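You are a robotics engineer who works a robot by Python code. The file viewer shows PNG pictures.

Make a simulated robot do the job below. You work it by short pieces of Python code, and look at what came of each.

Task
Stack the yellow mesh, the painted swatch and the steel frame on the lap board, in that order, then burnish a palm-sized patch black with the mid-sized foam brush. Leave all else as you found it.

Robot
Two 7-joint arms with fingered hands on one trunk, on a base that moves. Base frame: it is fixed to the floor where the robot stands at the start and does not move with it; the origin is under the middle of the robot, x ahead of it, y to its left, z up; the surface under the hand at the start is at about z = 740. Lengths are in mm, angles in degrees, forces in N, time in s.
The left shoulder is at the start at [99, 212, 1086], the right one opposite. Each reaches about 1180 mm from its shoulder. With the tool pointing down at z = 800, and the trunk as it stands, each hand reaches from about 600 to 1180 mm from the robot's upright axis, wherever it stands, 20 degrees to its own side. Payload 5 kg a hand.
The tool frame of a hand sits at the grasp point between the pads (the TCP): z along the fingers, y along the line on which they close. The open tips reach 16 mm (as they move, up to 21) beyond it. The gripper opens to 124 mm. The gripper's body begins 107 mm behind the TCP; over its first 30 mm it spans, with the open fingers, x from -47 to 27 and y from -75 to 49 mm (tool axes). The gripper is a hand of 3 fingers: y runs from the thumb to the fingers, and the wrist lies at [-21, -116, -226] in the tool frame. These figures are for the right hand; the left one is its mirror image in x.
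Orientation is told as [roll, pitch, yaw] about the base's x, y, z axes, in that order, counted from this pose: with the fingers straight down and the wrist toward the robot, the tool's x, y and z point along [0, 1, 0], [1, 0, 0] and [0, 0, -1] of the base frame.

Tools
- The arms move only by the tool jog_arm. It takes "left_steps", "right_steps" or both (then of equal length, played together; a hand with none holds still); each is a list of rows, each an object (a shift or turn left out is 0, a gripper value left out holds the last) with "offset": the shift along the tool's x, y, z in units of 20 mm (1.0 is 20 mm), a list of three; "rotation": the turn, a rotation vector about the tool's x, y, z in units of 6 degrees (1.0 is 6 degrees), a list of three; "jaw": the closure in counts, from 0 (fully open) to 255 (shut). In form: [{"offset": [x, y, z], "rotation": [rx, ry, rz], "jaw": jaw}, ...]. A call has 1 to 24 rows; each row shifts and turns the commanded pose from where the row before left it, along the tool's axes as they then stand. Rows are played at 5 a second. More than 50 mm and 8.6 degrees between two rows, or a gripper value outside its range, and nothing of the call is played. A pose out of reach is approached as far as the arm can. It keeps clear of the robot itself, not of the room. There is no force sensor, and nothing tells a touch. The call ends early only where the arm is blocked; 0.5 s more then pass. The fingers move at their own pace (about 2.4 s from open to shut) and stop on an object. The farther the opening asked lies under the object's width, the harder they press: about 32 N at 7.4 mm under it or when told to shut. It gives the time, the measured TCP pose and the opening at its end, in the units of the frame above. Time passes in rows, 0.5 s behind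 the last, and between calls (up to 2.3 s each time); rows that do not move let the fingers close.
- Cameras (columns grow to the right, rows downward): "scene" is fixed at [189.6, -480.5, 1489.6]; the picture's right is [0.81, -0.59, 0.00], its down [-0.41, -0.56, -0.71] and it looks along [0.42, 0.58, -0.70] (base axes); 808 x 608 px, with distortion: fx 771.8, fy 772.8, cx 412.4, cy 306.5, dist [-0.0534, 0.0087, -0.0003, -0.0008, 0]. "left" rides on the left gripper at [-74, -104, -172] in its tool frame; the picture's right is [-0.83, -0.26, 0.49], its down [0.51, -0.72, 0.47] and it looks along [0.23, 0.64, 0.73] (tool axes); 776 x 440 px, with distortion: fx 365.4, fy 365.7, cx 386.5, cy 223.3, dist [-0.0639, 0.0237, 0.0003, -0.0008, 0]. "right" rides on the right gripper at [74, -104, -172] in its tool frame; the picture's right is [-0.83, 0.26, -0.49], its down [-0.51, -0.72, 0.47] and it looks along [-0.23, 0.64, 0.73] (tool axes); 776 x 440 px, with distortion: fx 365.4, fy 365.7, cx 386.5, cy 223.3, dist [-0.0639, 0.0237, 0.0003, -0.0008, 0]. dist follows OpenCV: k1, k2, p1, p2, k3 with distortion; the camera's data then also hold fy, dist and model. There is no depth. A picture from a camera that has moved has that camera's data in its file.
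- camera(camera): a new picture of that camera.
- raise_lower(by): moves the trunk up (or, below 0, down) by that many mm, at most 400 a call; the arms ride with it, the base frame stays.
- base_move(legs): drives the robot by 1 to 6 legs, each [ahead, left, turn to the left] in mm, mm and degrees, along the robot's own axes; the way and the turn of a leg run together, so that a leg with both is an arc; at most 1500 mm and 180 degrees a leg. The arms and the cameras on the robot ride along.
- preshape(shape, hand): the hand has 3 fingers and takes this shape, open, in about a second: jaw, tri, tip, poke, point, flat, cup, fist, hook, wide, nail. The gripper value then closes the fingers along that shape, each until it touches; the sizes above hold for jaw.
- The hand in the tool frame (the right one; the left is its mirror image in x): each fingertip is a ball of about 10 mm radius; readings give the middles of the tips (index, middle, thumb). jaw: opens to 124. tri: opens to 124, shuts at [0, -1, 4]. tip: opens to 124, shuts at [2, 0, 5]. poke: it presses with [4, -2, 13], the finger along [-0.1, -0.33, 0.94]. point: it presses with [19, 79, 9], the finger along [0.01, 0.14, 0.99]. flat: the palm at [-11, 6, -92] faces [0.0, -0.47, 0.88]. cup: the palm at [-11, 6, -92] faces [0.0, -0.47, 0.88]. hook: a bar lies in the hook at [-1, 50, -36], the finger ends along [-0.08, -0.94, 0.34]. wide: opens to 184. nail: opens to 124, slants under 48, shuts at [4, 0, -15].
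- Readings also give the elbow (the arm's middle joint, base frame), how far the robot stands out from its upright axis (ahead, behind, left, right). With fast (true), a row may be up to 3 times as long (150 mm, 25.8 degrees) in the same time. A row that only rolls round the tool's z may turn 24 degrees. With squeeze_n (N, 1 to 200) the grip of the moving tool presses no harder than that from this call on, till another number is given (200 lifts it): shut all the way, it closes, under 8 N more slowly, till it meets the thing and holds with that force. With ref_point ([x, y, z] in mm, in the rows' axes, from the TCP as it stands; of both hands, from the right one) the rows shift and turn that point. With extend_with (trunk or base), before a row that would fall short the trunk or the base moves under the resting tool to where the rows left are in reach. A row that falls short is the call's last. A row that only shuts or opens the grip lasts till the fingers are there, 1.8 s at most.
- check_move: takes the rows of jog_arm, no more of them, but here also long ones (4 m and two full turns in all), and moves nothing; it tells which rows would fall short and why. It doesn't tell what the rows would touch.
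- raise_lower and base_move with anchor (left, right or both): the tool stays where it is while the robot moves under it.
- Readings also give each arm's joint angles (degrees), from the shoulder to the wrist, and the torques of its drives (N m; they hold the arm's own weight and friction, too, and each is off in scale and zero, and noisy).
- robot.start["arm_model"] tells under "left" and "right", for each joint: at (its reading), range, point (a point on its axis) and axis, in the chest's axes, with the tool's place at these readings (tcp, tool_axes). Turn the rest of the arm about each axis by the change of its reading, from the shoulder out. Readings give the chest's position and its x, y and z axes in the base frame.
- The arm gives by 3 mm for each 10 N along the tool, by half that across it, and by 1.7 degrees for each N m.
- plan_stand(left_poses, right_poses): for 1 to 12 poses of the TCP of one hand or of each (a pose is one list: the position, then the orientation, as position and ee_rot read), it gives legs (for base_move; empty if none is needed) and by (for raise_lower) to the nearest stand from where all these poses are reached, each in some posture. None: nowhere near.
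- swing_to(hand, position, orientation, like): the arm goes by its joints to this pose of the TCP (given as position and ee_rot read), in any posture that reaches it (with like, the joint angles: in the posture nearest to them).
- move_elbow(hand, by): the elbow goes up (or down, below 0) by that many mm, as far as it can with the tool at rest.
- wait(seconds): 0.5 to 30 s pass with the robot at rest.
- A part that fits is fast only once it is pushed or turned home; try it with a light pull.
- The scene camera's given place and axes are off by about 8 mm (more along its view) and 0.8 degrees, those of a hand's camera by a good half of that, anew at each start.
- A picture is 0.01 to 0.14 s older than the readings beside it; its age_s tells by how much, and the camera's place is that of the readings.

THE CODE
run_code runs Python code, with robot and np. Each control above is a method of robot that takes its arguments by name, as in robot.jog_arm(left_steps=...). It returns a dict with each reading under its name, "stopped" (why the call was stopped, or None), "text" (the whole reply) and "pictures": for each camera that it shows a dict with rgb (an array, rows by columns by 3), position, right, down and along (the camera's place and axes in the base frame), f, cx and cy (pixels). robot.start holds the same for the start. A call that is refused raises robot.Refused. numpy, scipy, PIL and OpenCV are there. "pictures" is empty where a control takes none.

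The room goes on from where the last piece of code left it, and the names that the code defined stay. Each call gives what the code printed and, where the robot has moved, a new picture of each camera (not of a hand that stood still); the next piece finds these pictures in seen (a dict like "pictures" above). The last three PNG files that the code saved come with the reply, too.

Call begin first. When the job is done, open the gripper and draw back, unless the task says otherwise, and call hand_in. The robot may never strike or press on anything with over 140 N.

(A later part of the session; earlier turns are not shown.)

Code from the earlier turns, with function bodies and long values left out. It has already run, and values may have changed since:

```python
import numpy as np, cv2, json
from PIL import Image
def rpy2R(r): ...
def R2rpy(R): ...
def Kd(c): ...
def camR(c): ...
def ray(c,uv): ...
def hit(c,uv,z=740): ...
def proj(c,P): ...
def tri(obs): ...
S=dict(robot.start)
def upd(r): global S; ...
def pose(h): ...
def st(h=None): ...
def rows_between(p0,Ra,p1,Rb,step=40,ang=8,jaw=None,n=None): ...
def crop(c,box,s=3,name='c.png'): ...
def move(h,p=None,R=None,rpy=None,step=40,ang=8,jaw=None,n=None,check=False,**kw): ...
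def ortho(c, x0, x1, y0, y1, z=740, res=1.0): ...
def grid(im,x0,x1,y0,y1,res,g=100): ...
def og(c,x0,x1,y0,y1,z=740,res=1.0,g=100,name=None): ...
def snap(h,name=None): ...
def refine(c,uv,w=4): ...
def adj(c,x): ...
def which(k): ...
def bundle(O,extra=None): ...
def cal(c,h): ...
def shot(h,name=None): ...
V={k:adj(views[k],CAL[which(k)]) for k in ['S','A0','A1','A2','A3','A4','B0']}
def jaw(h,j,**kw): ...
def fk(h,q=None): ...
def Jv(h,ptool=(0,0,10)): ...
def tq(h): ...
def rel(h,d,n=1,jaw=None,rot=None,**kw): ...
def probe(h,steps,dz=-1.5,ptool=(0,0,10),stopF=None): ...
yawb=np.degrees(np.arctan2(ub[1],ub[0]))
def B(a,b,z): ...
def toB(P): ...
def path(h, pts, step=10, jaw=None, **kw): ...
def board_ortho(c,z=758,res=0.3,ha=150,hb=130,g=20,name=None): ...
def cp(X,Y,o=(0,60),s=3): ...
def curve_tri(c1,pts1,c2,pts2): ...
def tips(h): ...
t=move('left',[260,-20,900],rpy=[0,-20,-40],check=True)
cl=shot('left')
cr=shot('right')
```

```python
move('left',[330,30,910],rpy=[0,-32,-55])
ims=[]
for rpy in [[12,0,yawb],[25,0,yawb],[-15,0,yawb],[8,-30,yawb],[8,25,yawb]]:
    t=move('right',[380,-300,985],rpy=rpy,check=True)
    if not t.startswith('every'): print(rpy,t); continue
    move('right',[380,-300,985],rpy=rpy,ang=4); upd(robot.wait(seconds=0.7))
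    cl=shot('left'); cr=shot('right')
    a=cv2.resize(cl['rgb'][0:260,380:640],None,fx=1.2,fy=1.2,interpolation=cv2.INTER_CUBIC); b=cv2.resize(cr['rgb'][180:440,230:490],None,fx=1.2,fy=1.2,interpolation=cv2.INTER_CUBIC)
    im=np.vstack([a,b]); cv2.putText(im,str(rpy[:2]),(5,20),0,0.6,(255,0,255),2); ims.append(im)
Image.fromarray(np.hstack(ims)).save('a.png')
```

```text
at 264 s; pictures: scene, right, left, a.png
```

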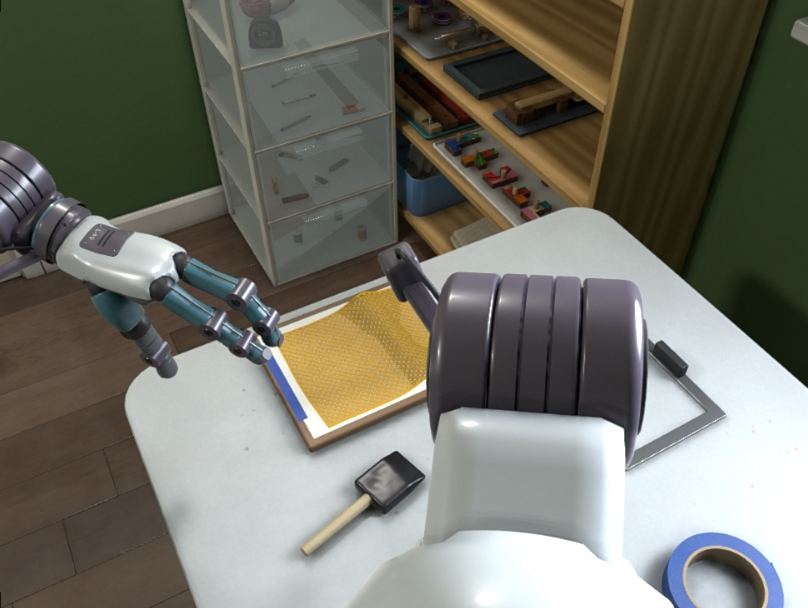

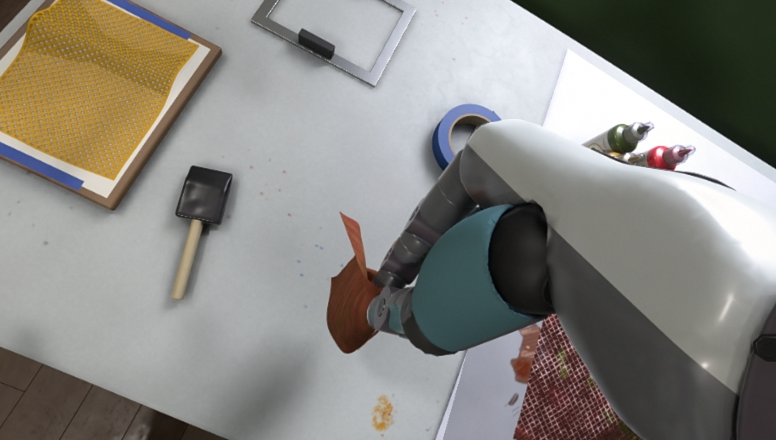

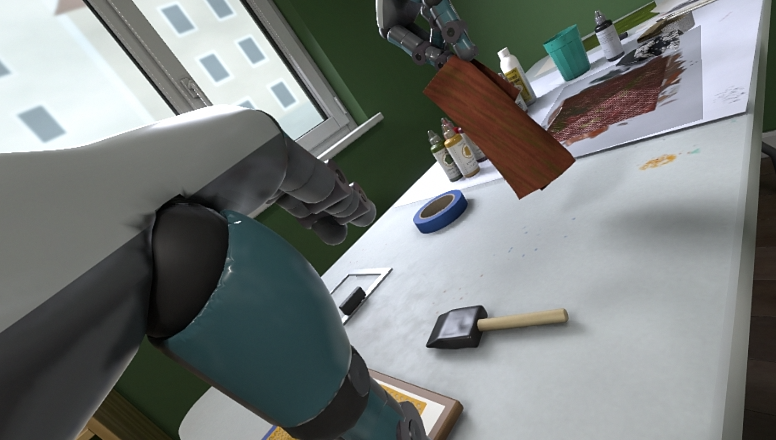

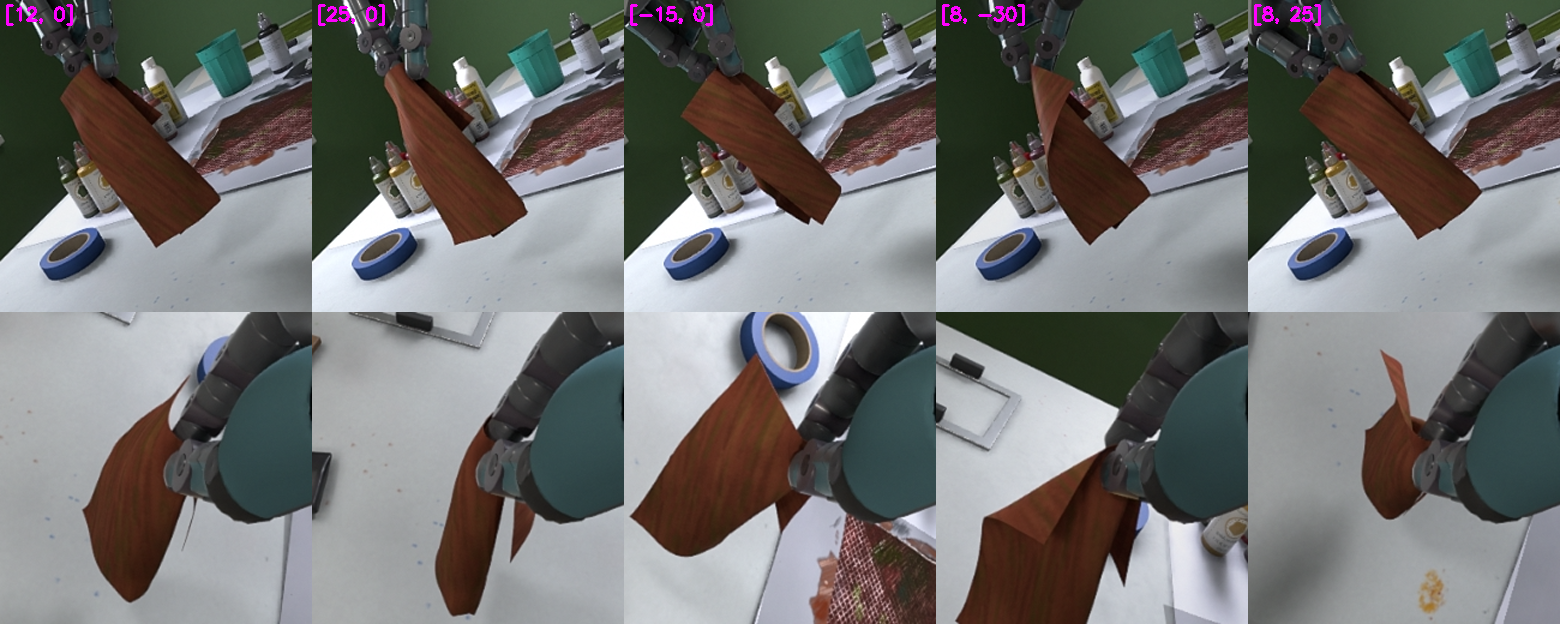

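```python
pts=[([290,-370,975],rpy2R([-15,0,-30])),([290,-370,935],None)]
print(move('right',pts[0][0],R=pts[0][1],check=True))
path('right',pts,step=12); st('right')
upd(robot.wait(seconds=0.5))
path('right',[([320,-350,915],None),([365,-322,880],None),([410,-295,835],None),([440,-278,800],rpy2R([-8,0,-25]))],step=8); st('right')
cl=shot('left'); crop(cl,(380,60,740,360),3,'a.png')
```

```text
every row is in reach
right fingertips at the last pose, as now bent (base frame): [[299.0, -374.0, 970.0], [289.0, -364.0, 1047.0], [284.0, -369.0, 973.0]]
right [289.3, -369.6, 935.7] [-15.0, 0.0, -30.0] w 0.5 tip q [129.9, 64.7, -85.7, 128.2, 58.2, -108.4, 80.5] elb [-18.3, -658.0, 1115.9]
right [440.6, -278.9, 800.0] [-7.8, -0.3, -25.0] w 0.5 tip q [119.2, 49.5, -89.1, 108.8, 46.6, -90.6, 82.1] elb [82.9, -580.7, 1050.5]
at 276 s; pictures: scene, right, a.png
```

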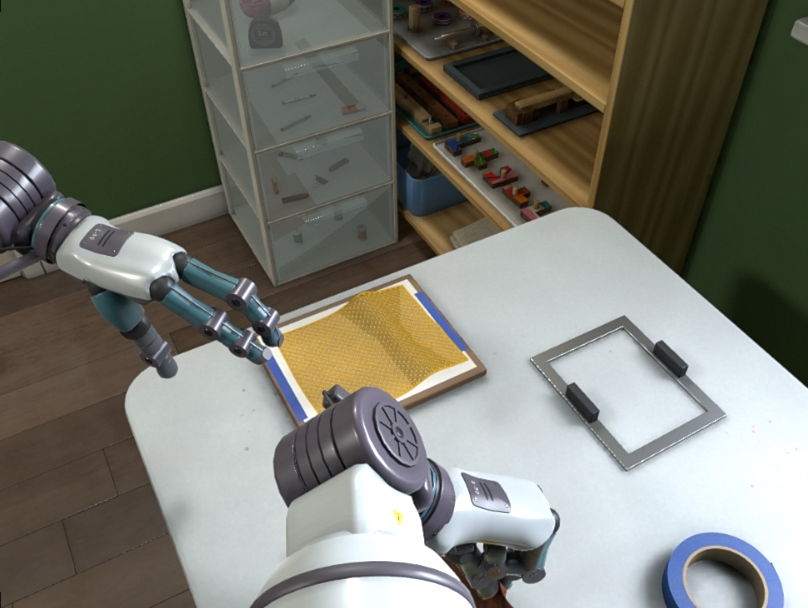

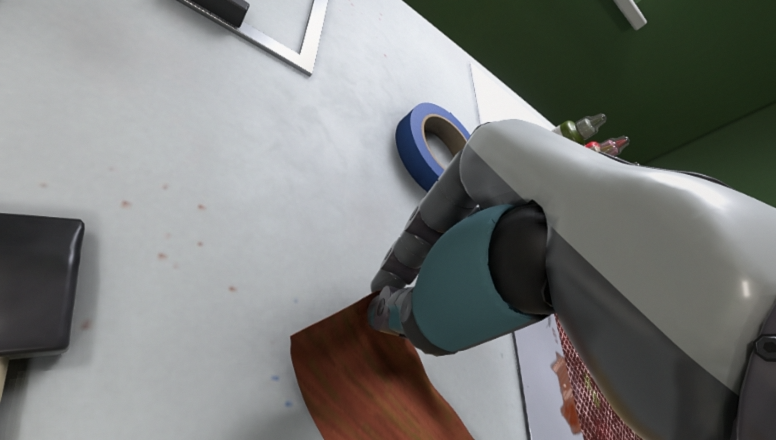

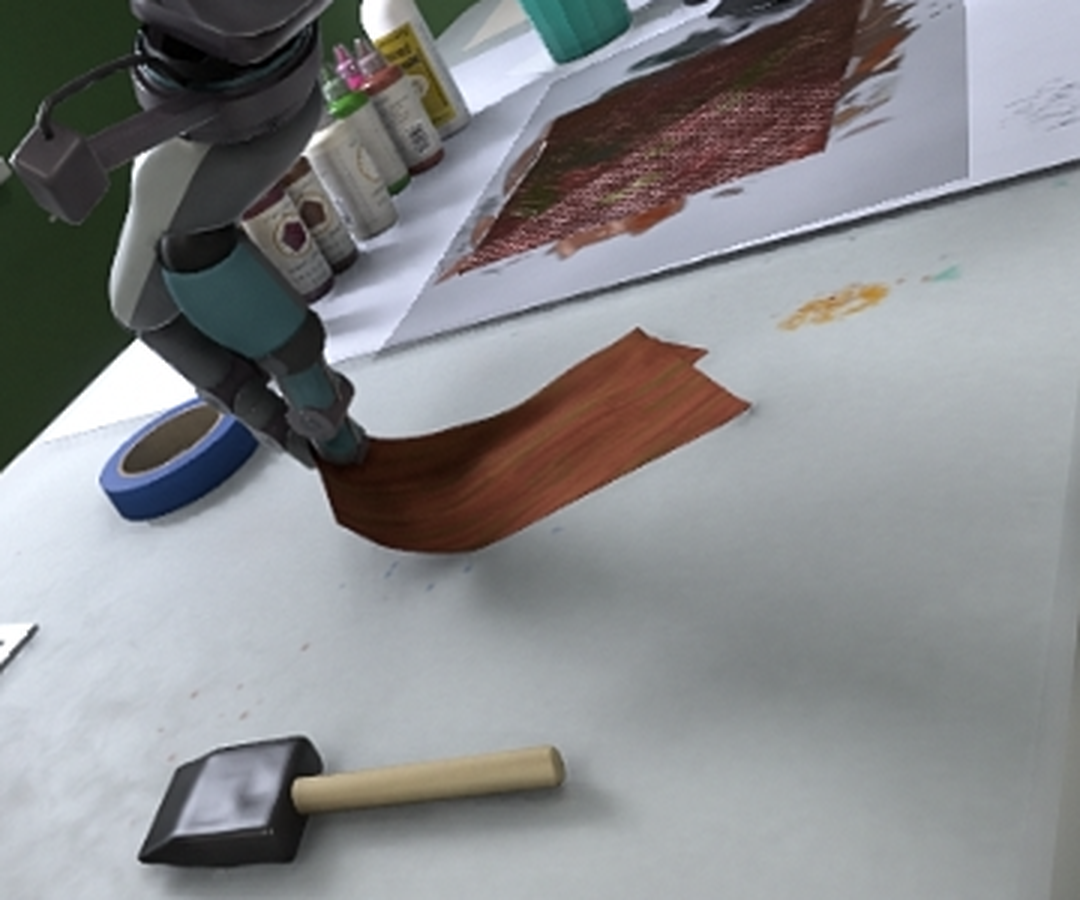

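```python
for p,rpy in [([330,-140,880],[0,-5,-70]),([300,-150,870],[0,-5,-50])]: print(move('left',p,rpy=rpy,check=True))
print(V.keys(), cl['position'], shot('right')['position'])
move('left',[300,-100,870],rpy=[0,-15,-55]); st('left')
cl=shot('left'); crop(cl,(440,40,776,300),4,'a.png')
```

```text
every row is in reach
left fingertips at the last pose, as now bent (base frame): [[348.0, -210.0, 883.0], [372.0, -202.0, 882.0], [308.0, -73.0, 872.0]]
every row is in reach
left fingertips at the last pose, as now bent (base frame): [[341.0, -210.0, 873.0], [361.0, -195.0, 872.0], [256.0, -96.0, 862.0]]
dict_keys(['S', 'A0', 'A1', 'A2', 'A3', 'A4', 'B0', 'C1', 'C2', 'C3', 'C4']) [ 175.7  126.  1000.4] [ 384.4 -143.1  969.2]
left [303.5, -100.7, 869.2] [0.0, -15.3, -54.7] w 123.9 jaw q [92.6, 35.7, -55.6, 124.8, 54.3, -66.3, 22.5] elb [99.8, 440.4, 878.2]
at 282 s; pictures: scene, left, a.png
```

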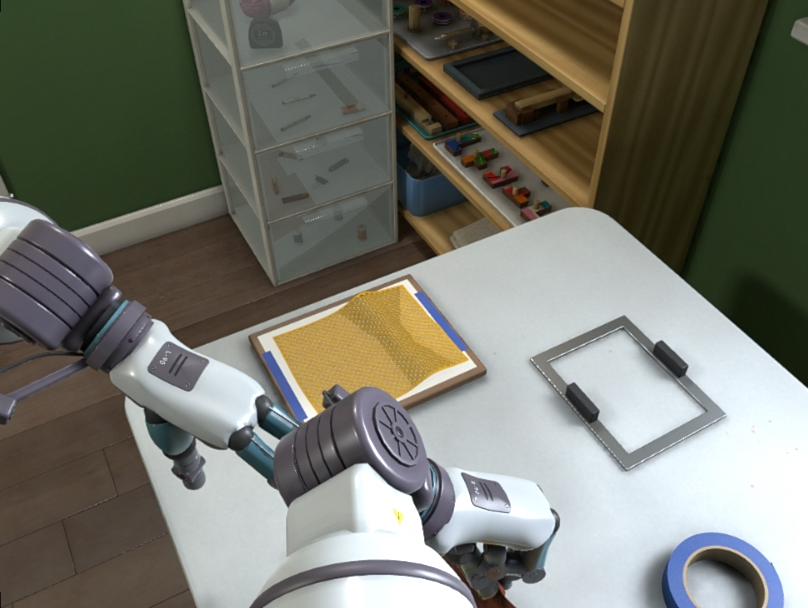

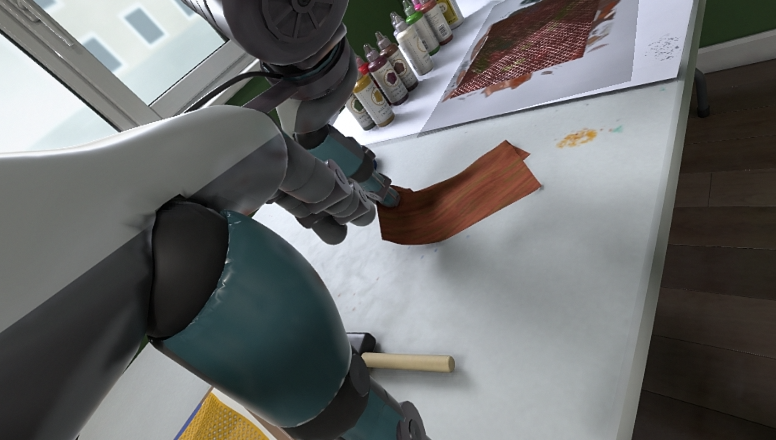

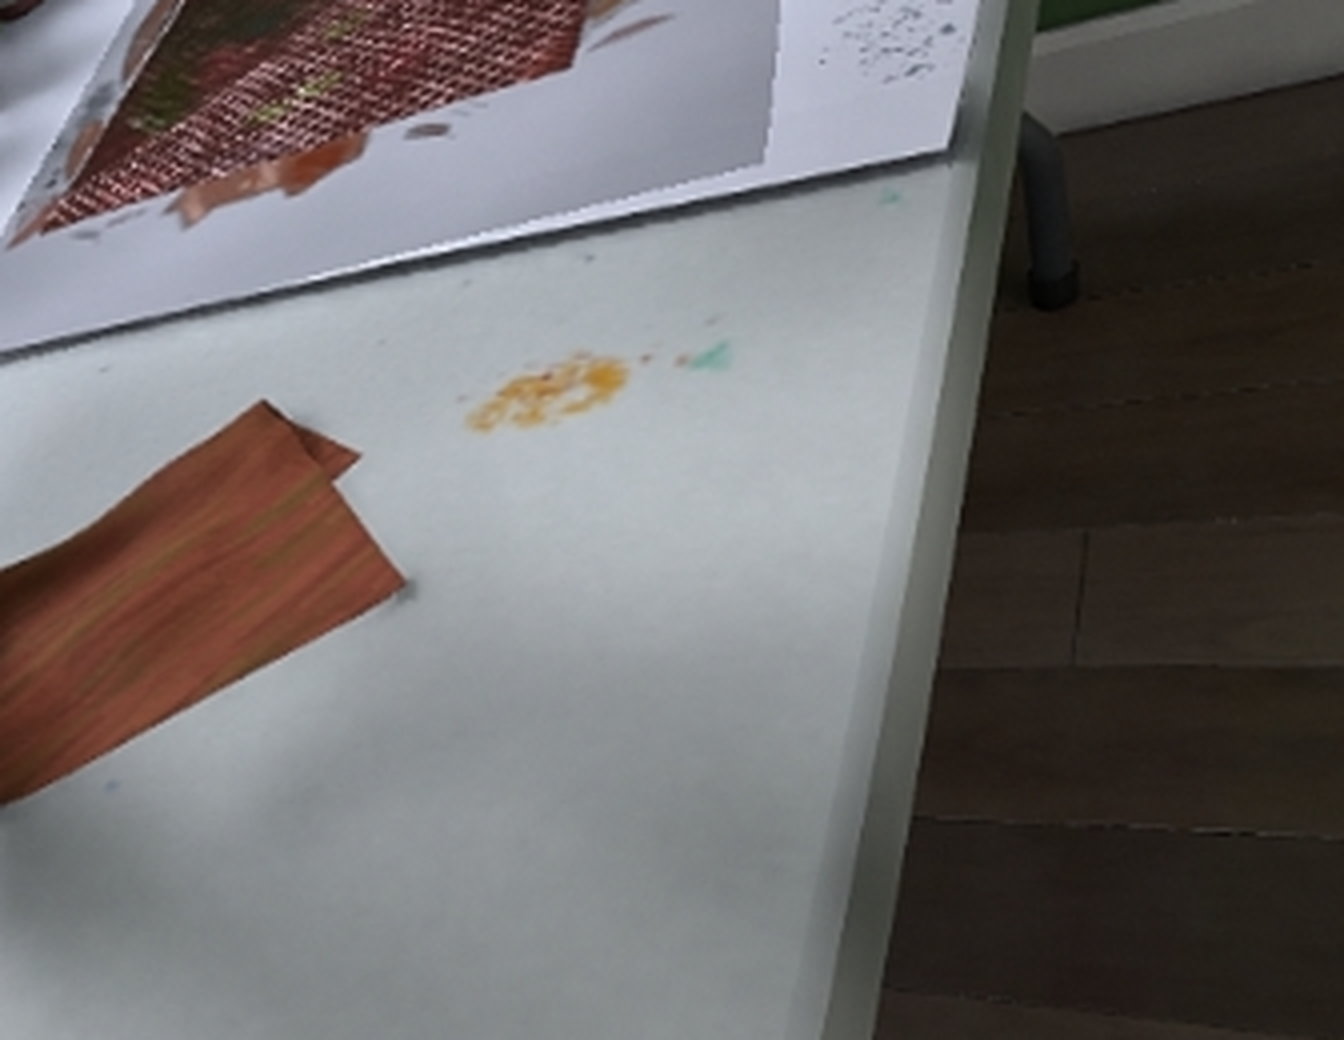

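```python
move('left',[330,60,900],rpy=[0,-15,-50])
path('right',[([500,-268,820],rpy2R([-3,0,-10])),([550,-265,830],rpy2R([0,0,0]))],step=8); st('right')
upd(robot.preshape(shape='tip',hand='left')); jaw('left',150)
for p,rpy in [([520,-100,880],[-50,0,0]),([545,-200,820],[-50,0,0]),([545,-200,820],[-50,10,0]),([545,-200,820],[-60,0,-10])]: print(move('left',p,rpy=rpy,check=True))
```

```text
right [551.0, -264.5, 829.1] [-0.4, 0.1, 0.0] w 0.5 tip q [119.7, 47.4, -84.9, 92.1, 58.1, -65.2, 50.2] elb [94.4, -568.0, 1055.8]
every row is in reach
left fingertips at the last pose, as now bent (base frame): [[554.0, -106.0, 879.0], [515.0, -50.0, 907.0], [482.0, -104.0, 878.0]]
every row is in reach
left fingertips at the last pose, as now bent (base frame): [[579.0, -206.0, 819.0], [540.0, -150.0, 847.0], [507.0, -205.0, 819.0]]
every row is in reach
left fingertips at the last pose, as now bent (base frame): [[578.0, -206.0, 813.0], [544.0, -151.0, 847.0], [507.0, -205.0, 825.0]]
every row is in reach
left fingertips at the last pose, as now bent (base frame): [[577.0, -213.0, 820.0], [549.0, -147.0, 838.0], [506.0, -198.0, 819.0]]
at 294 s; pictures: scene, right, left
```

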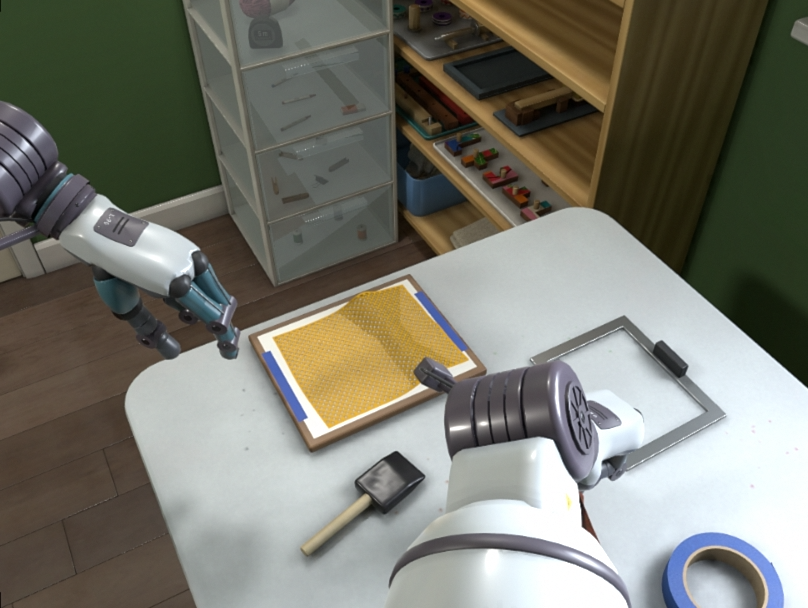

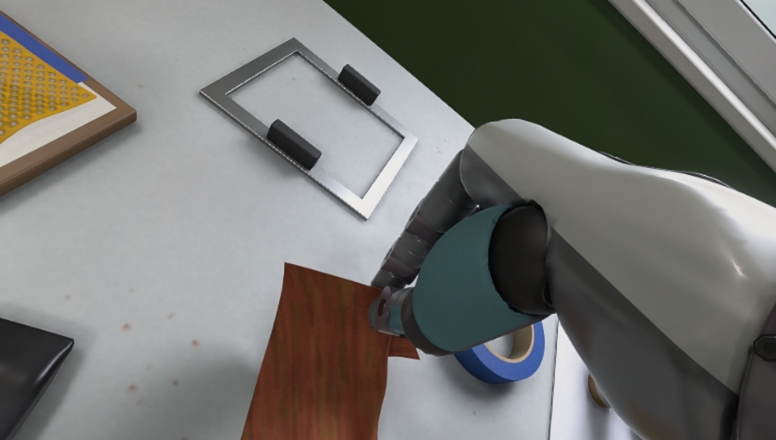

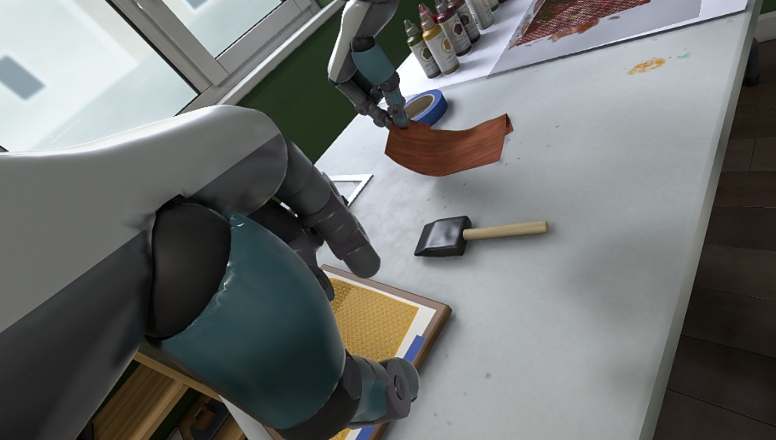

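```python
cl=shot('left'); cr=shot('right')
print(tri([(cr,(285,262)),(cl,(385,153))]))
move('left',[480,0,900],rpy=[-30,0,-20],step=25)
move('left',[535,-100,880],rpy=[-50,0,0],step=20); st('left')
cl=shot('left'); cr=shot('right')
crop(cl,(280,140,600,440),3,'a.png'); crop(cr,(130,140,450,440),3,'b.png')
print(tips('left'),proj(cr,tips('left')),proj(cl,tips('right')))
```

```text
(array([ 548.5, -201. ,  818.7]), [array([-0.4, -3.3]), array([ 1.3, -0.3])])
left [536.3, -101.9, 878.1] [-50.1, -0.2, 0.2] w 51.2 tip q [89.5, 25.6, -45.4, 93.6, 53.4, -55.1, 65.6] elb [120.7, 368.2, 840.0]
[[ 571.6 -106.2  875.2]
 [ 532.3  -50.1  903.8]
 [ 499.3 -105.2  875.3]] [[ 157.6   64. ]
 [-152.3  -92.2]
 [   4.2  161.6]] [[522.7 304.3]
 [604.7 263.5]
 [538.1 318.7]]
at 302 s; pictures: scene, left, a.png, b.png
```

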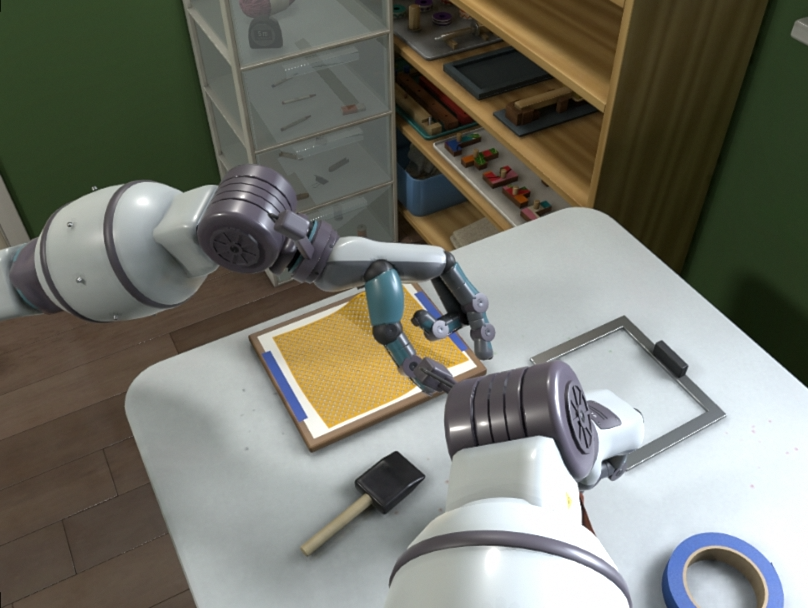

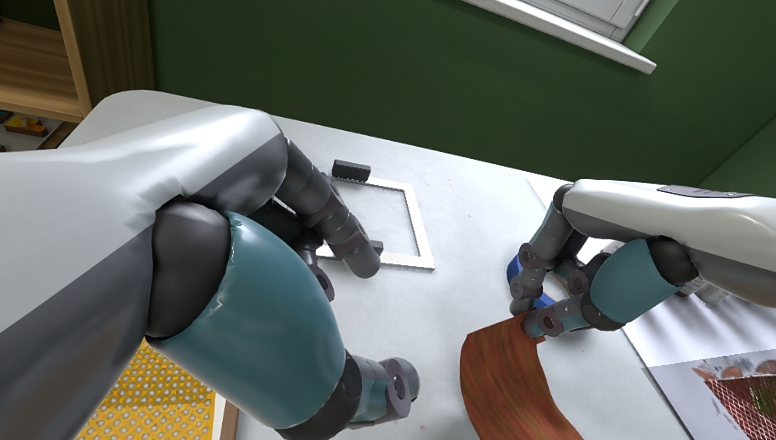

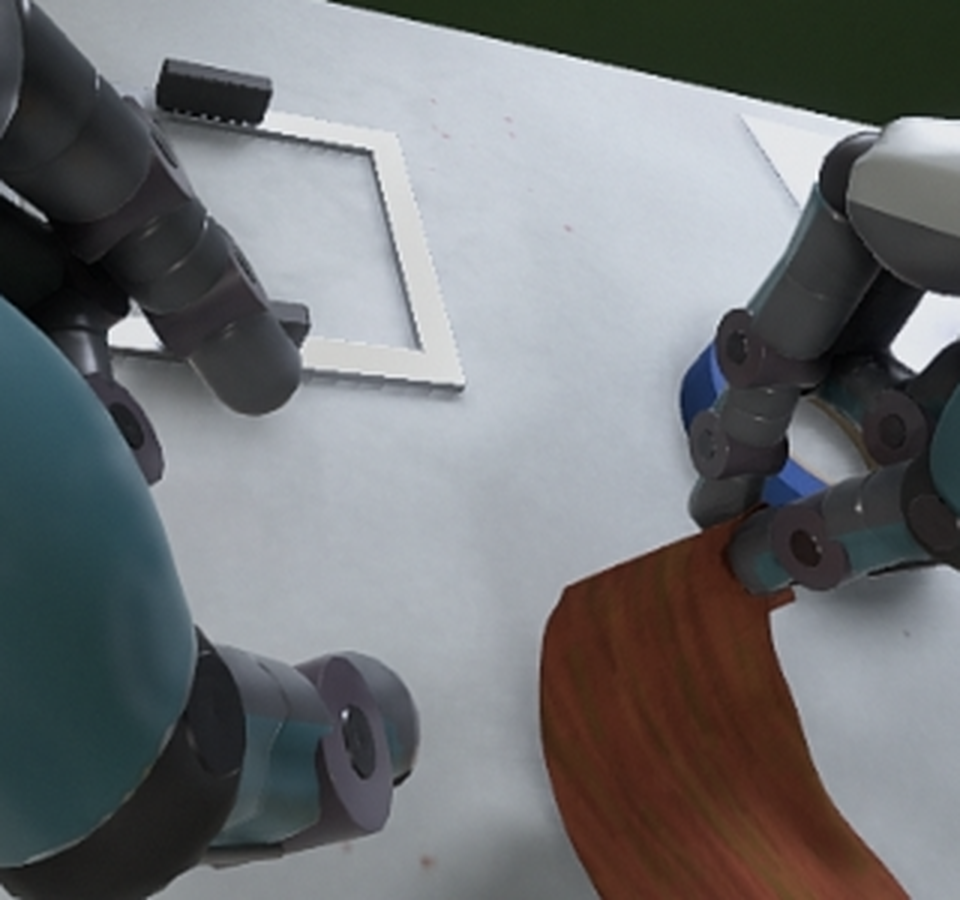

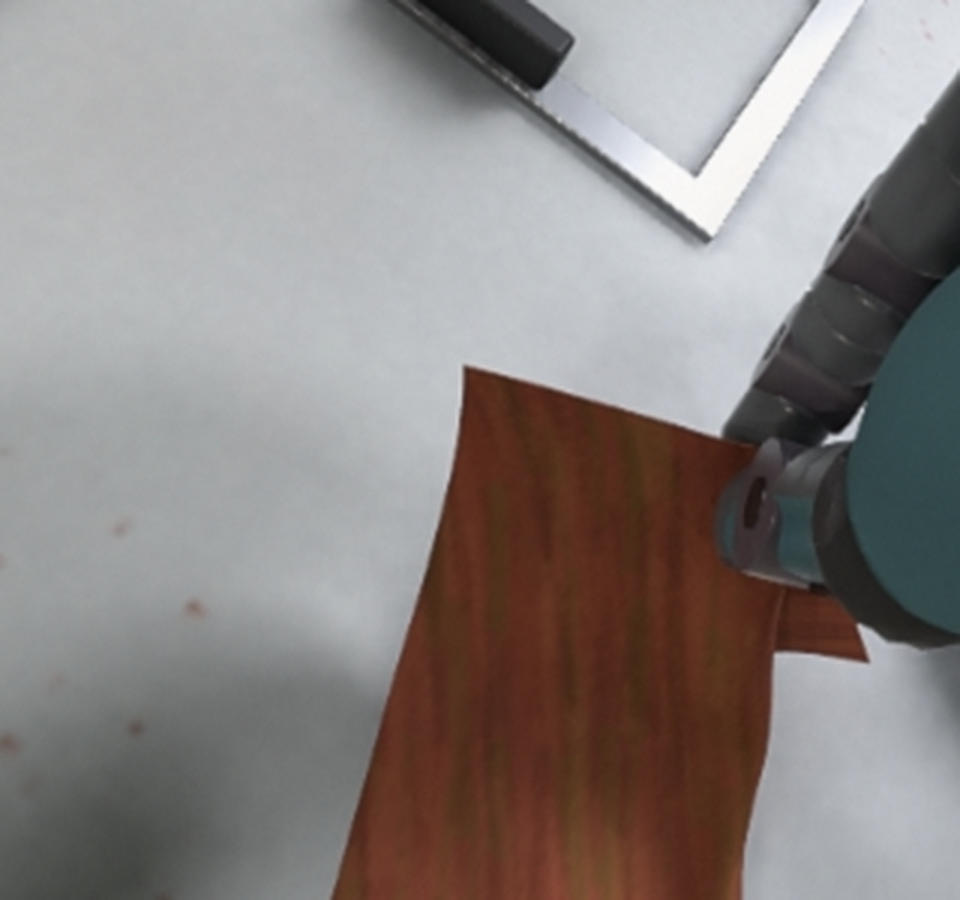

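```python
P,e=tri([(cr,cp(464,365,(130,140))),(cl,cp(566,587,(280,140)))]); print(P,e)
E=curve_tri(cr,[cp(*p,(130,140)) for p in [(464,365),(460,440),(447,500),(425,580),(400,660)]],cl,[cp(*p,(280,140)) for p in [(566,587),(548,620),(541,660),(541,720),(552,780),(572,840),(598,899)]]); print(E)
print(tri([(cr,cp(869,662,(130,140))),(cl,cp(795,601,(280,140)))]))
upd(robot.move_elbow(hand='left',by=130)); st('left')
```

```text
[ 547.6 -201.7  812.4] [array([-2.5,  3.5]), array([-0.2, -3.2])]
[[ 547.6 -201.7  812.4]
 [ 547.9 -210.5  787. ]
 [ 542.7 -216.   767.3]
 [ 531.2 -222.1  747.1]
 [ 516.  -226.9  734.6]]
(array([ 556. , -333.9,  760.8]), [array([-1.3,  2.3]), array([-0.3, -1.9])])
left [536.1, -101.8, 877.6] [-50.1, -0.4, 0.4] w 51.2 tip q [107.5, 34.9, -73.0, 93.8, 60.2, -38.8, 80.4] elb [146.3, 428.7, 964.5]
at 306 s; pictures: scene
```

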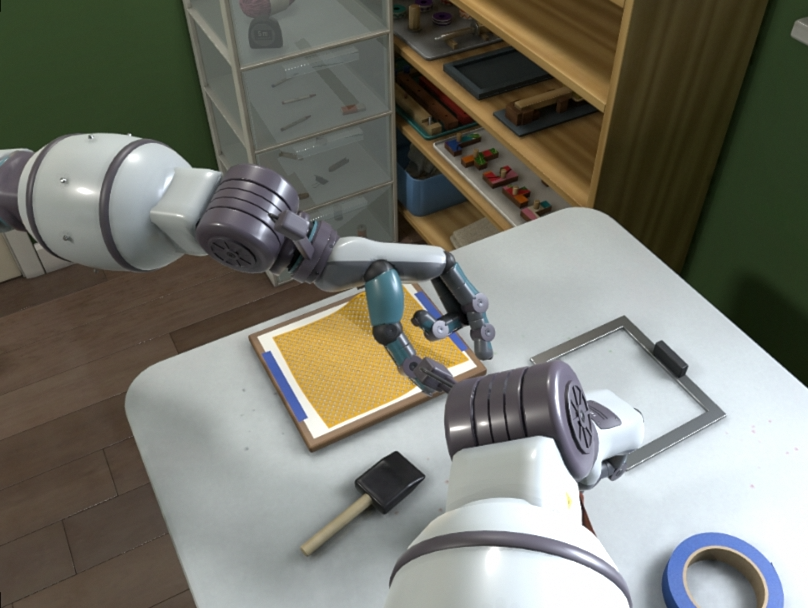

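```python
zt=rpy2R([-50,0,0])[:,2]; tgt=np.array([544,-217.5,807])
move('left',tgt-45*zt,rpy=[-50,0,0],step=15,jaw=178)
move('left',tgt-8*zt,rpy=[-50,0,0],step=8); st('left')
cl=shot('left'); cr=shot('right')
crop(cl,(280,140,600,440),3,'a.png'); crop(cr,(130,140,450,440),3,'b.png')
print(tips('left'),proj(cr,tips('left')),proj(cl,tips('left')))
```

```text
left [545.2, -211.0, 809.4] [-50.1, 0.1, 0.0] w 36.5 tip q [103.7, 22.8, -74.8, 85.2, 49.4, -37.1, 86.1] elb [172.3, 337.4, 921.7]
[[ 573.4 -215.4  807.1]
 [ 541.7 -159.   836.1]
 [ 514.7 -212.6  807. ]] [[316.  246.9]
 [214.6 214.7]
 [270.3 326.3]] [[371.  266.4]
 [287.9 284.7]
 [392.6 358.3]]
at 312 s; pictures: scene, left, a.png, b.png
```

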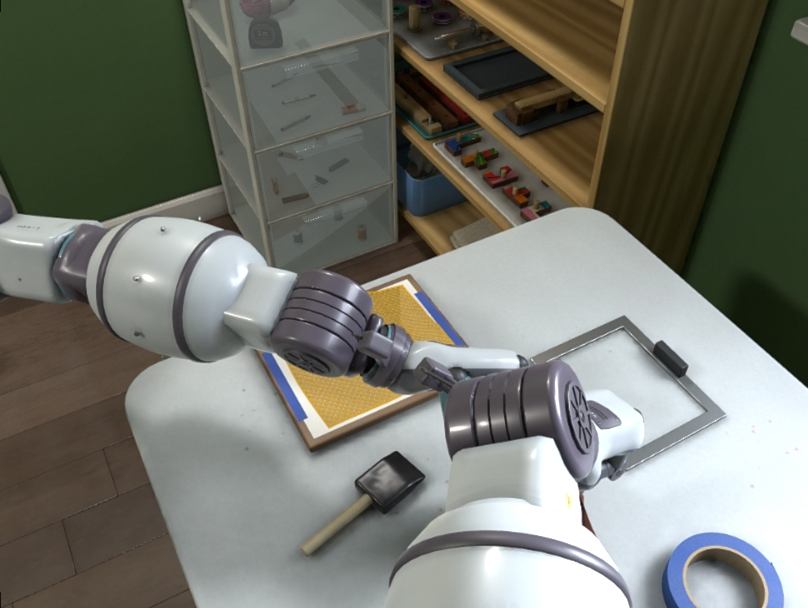

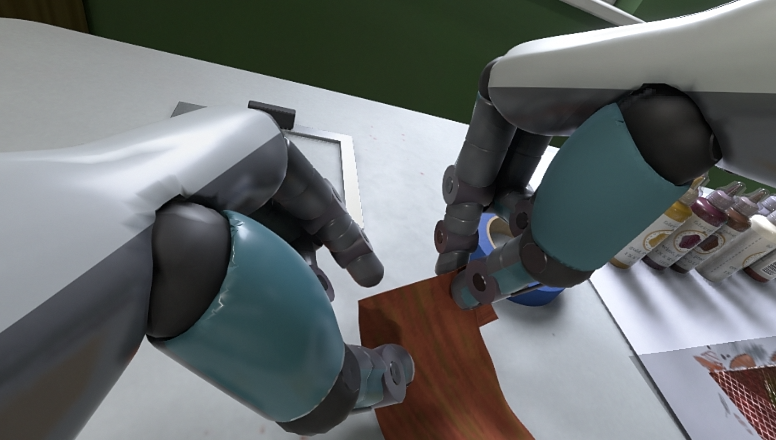

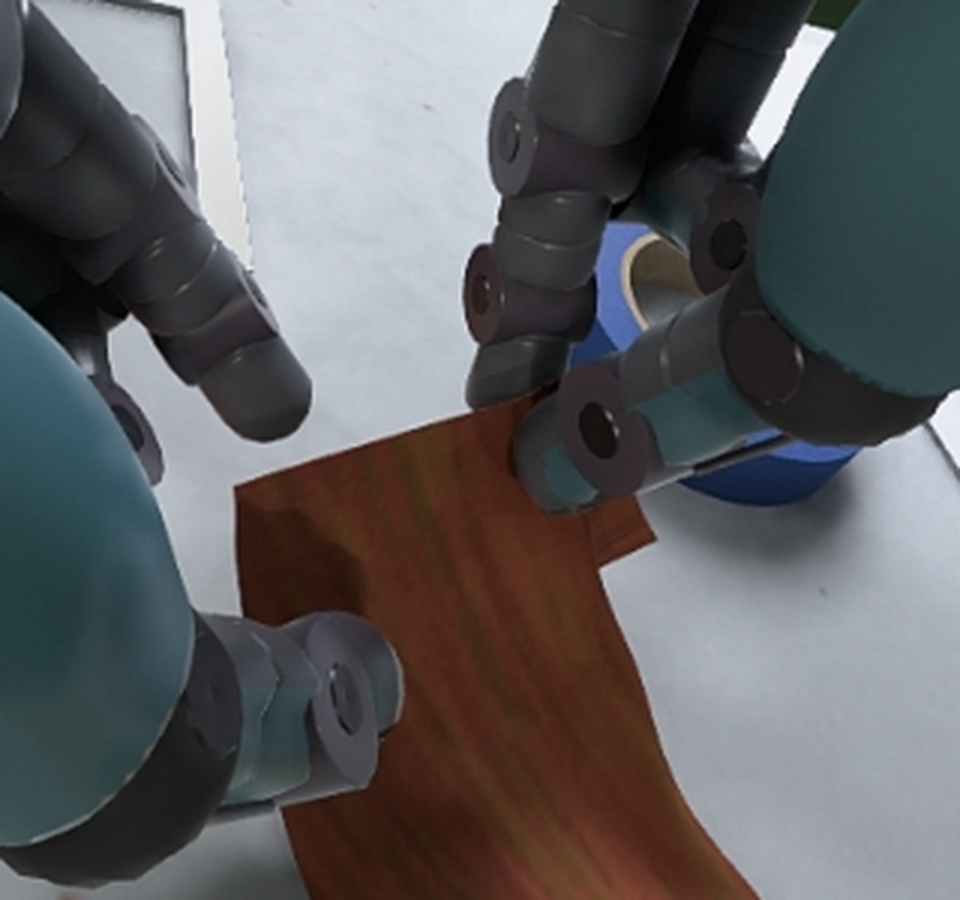

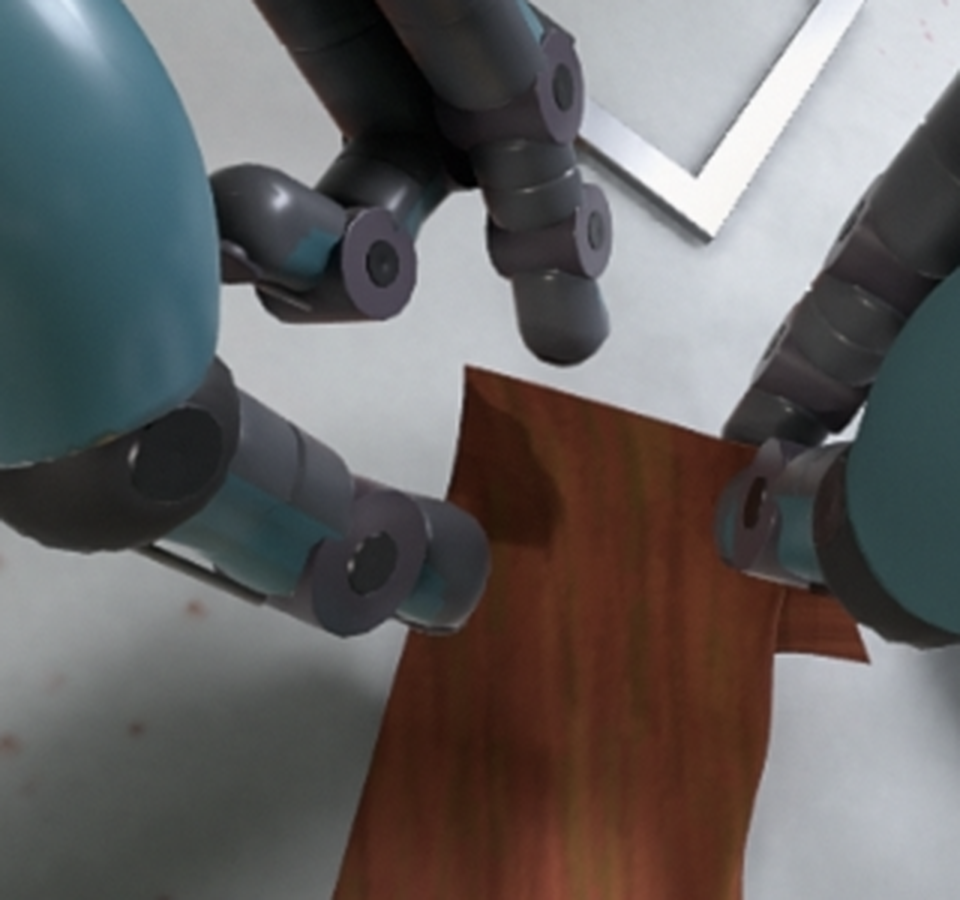

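```python
print(tri([(cr,cp(465,365,(130,140))),(cl,cp(234,486,(280,140)))]))
rel('left',5*zt+np.array([1,0,-1]),n=2)
r=upd(robot.jog_arm(left_steps=[{'jaw':j} for j in (195,210,225,240,255)],squeeze_n=15)); jaw('left',255); st('left'); print(S['left_fingertips'])
cl=shot('left'); cr=shot('right')
crop(cl,(280,140,600,440),3,'a.png'); crop(cr,(130,140,450,440),3,'b.png')
```

```text
(array([ 553.5, -202.9,  803.3]), [array([-1. ,  2.8]), array([-0.8, -3.1])])
left [544.8, -216.3, 808.0] [-49.9, 0.2, -0.3] w 2.2 tip q [103.6, 22.3, -75.0, 84.6, 49.8, -37.1, 85.6] elb [178.1, 332.4, 920.7]
[[-3.7, 11.4, 5.1], [12.6, -2.7, -70.7], [-0.4, -6.8, 3.3]]
at 322 s; pictures: scene, left, a.png, b.png
```

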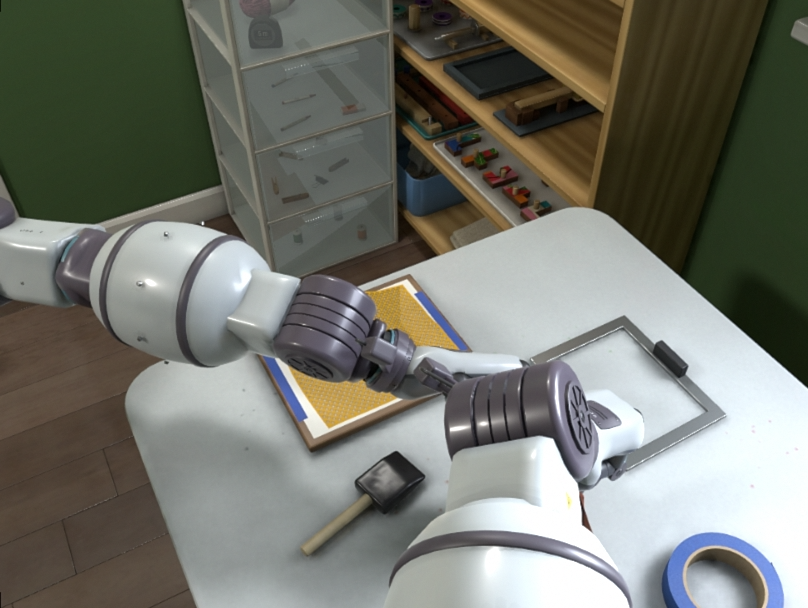

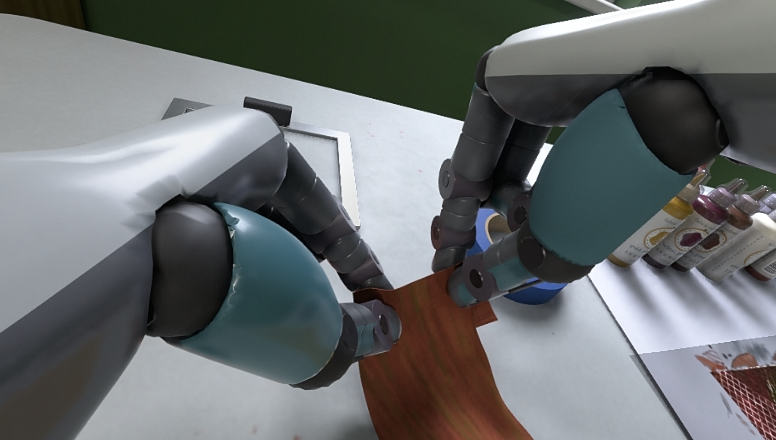

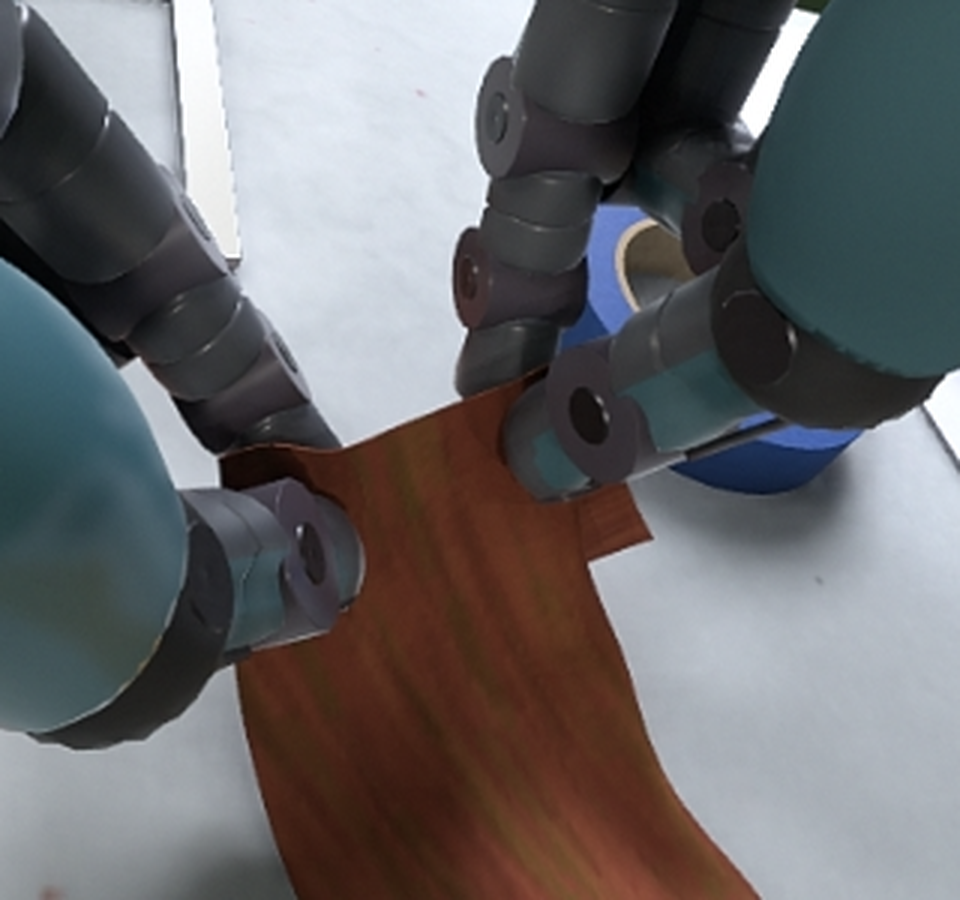

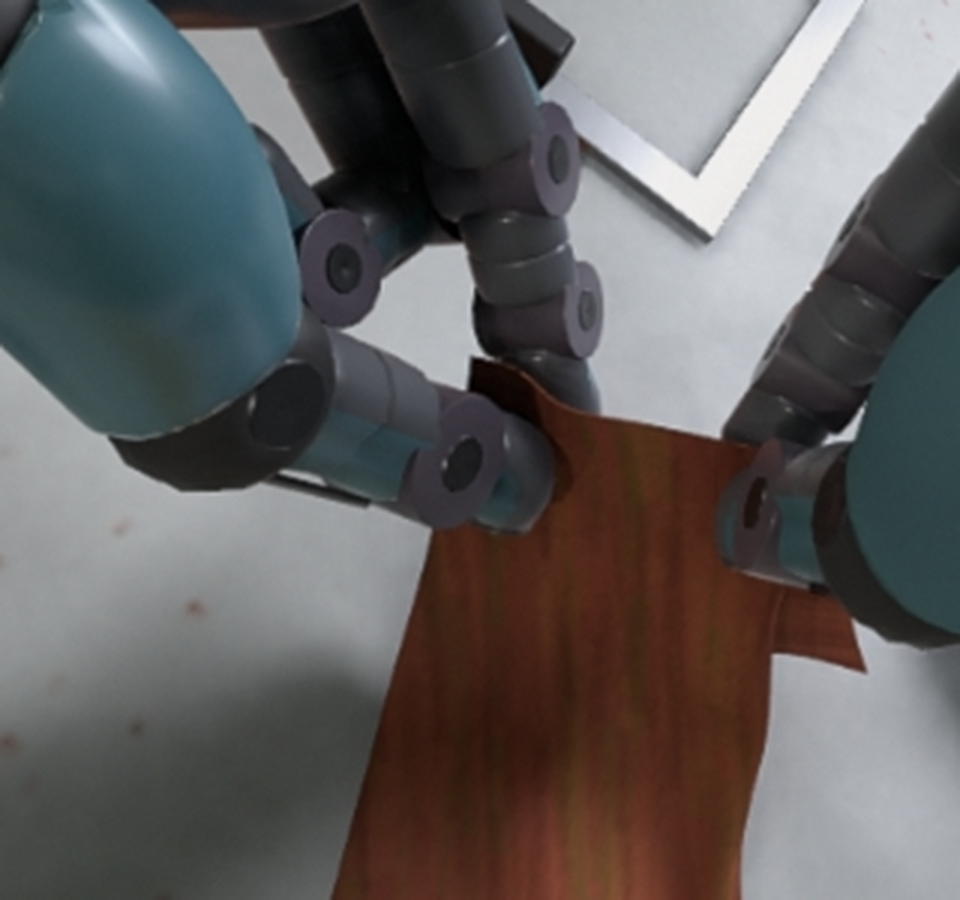

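```python
r=upd(robot.jog_arm(right_steps=[{'jaw':j} for j in (235,215,195,175)]))
rel('right',[0,-10,40],n=5)
move('right',[555,-350,900],rpy=[15,0,0],step=15); st('right')
cl=shot('left'); cr=shot('right')
crop(cl,(280,140,600,440),3,'a.png'); crop(cr,(130,140,450,440),3,'b.png')
```

```text
right [553.0, -350.6, 900.6] [15.4, 0.1, 0.0] w 34.9 tip q [119.6, 56.3, -77.8, 87.1, 78.0, -57.9, 37.0] elb [40.4, -616.3, 1061.0]
at 335 s; pictures: scene, right, a.png, b.png
```

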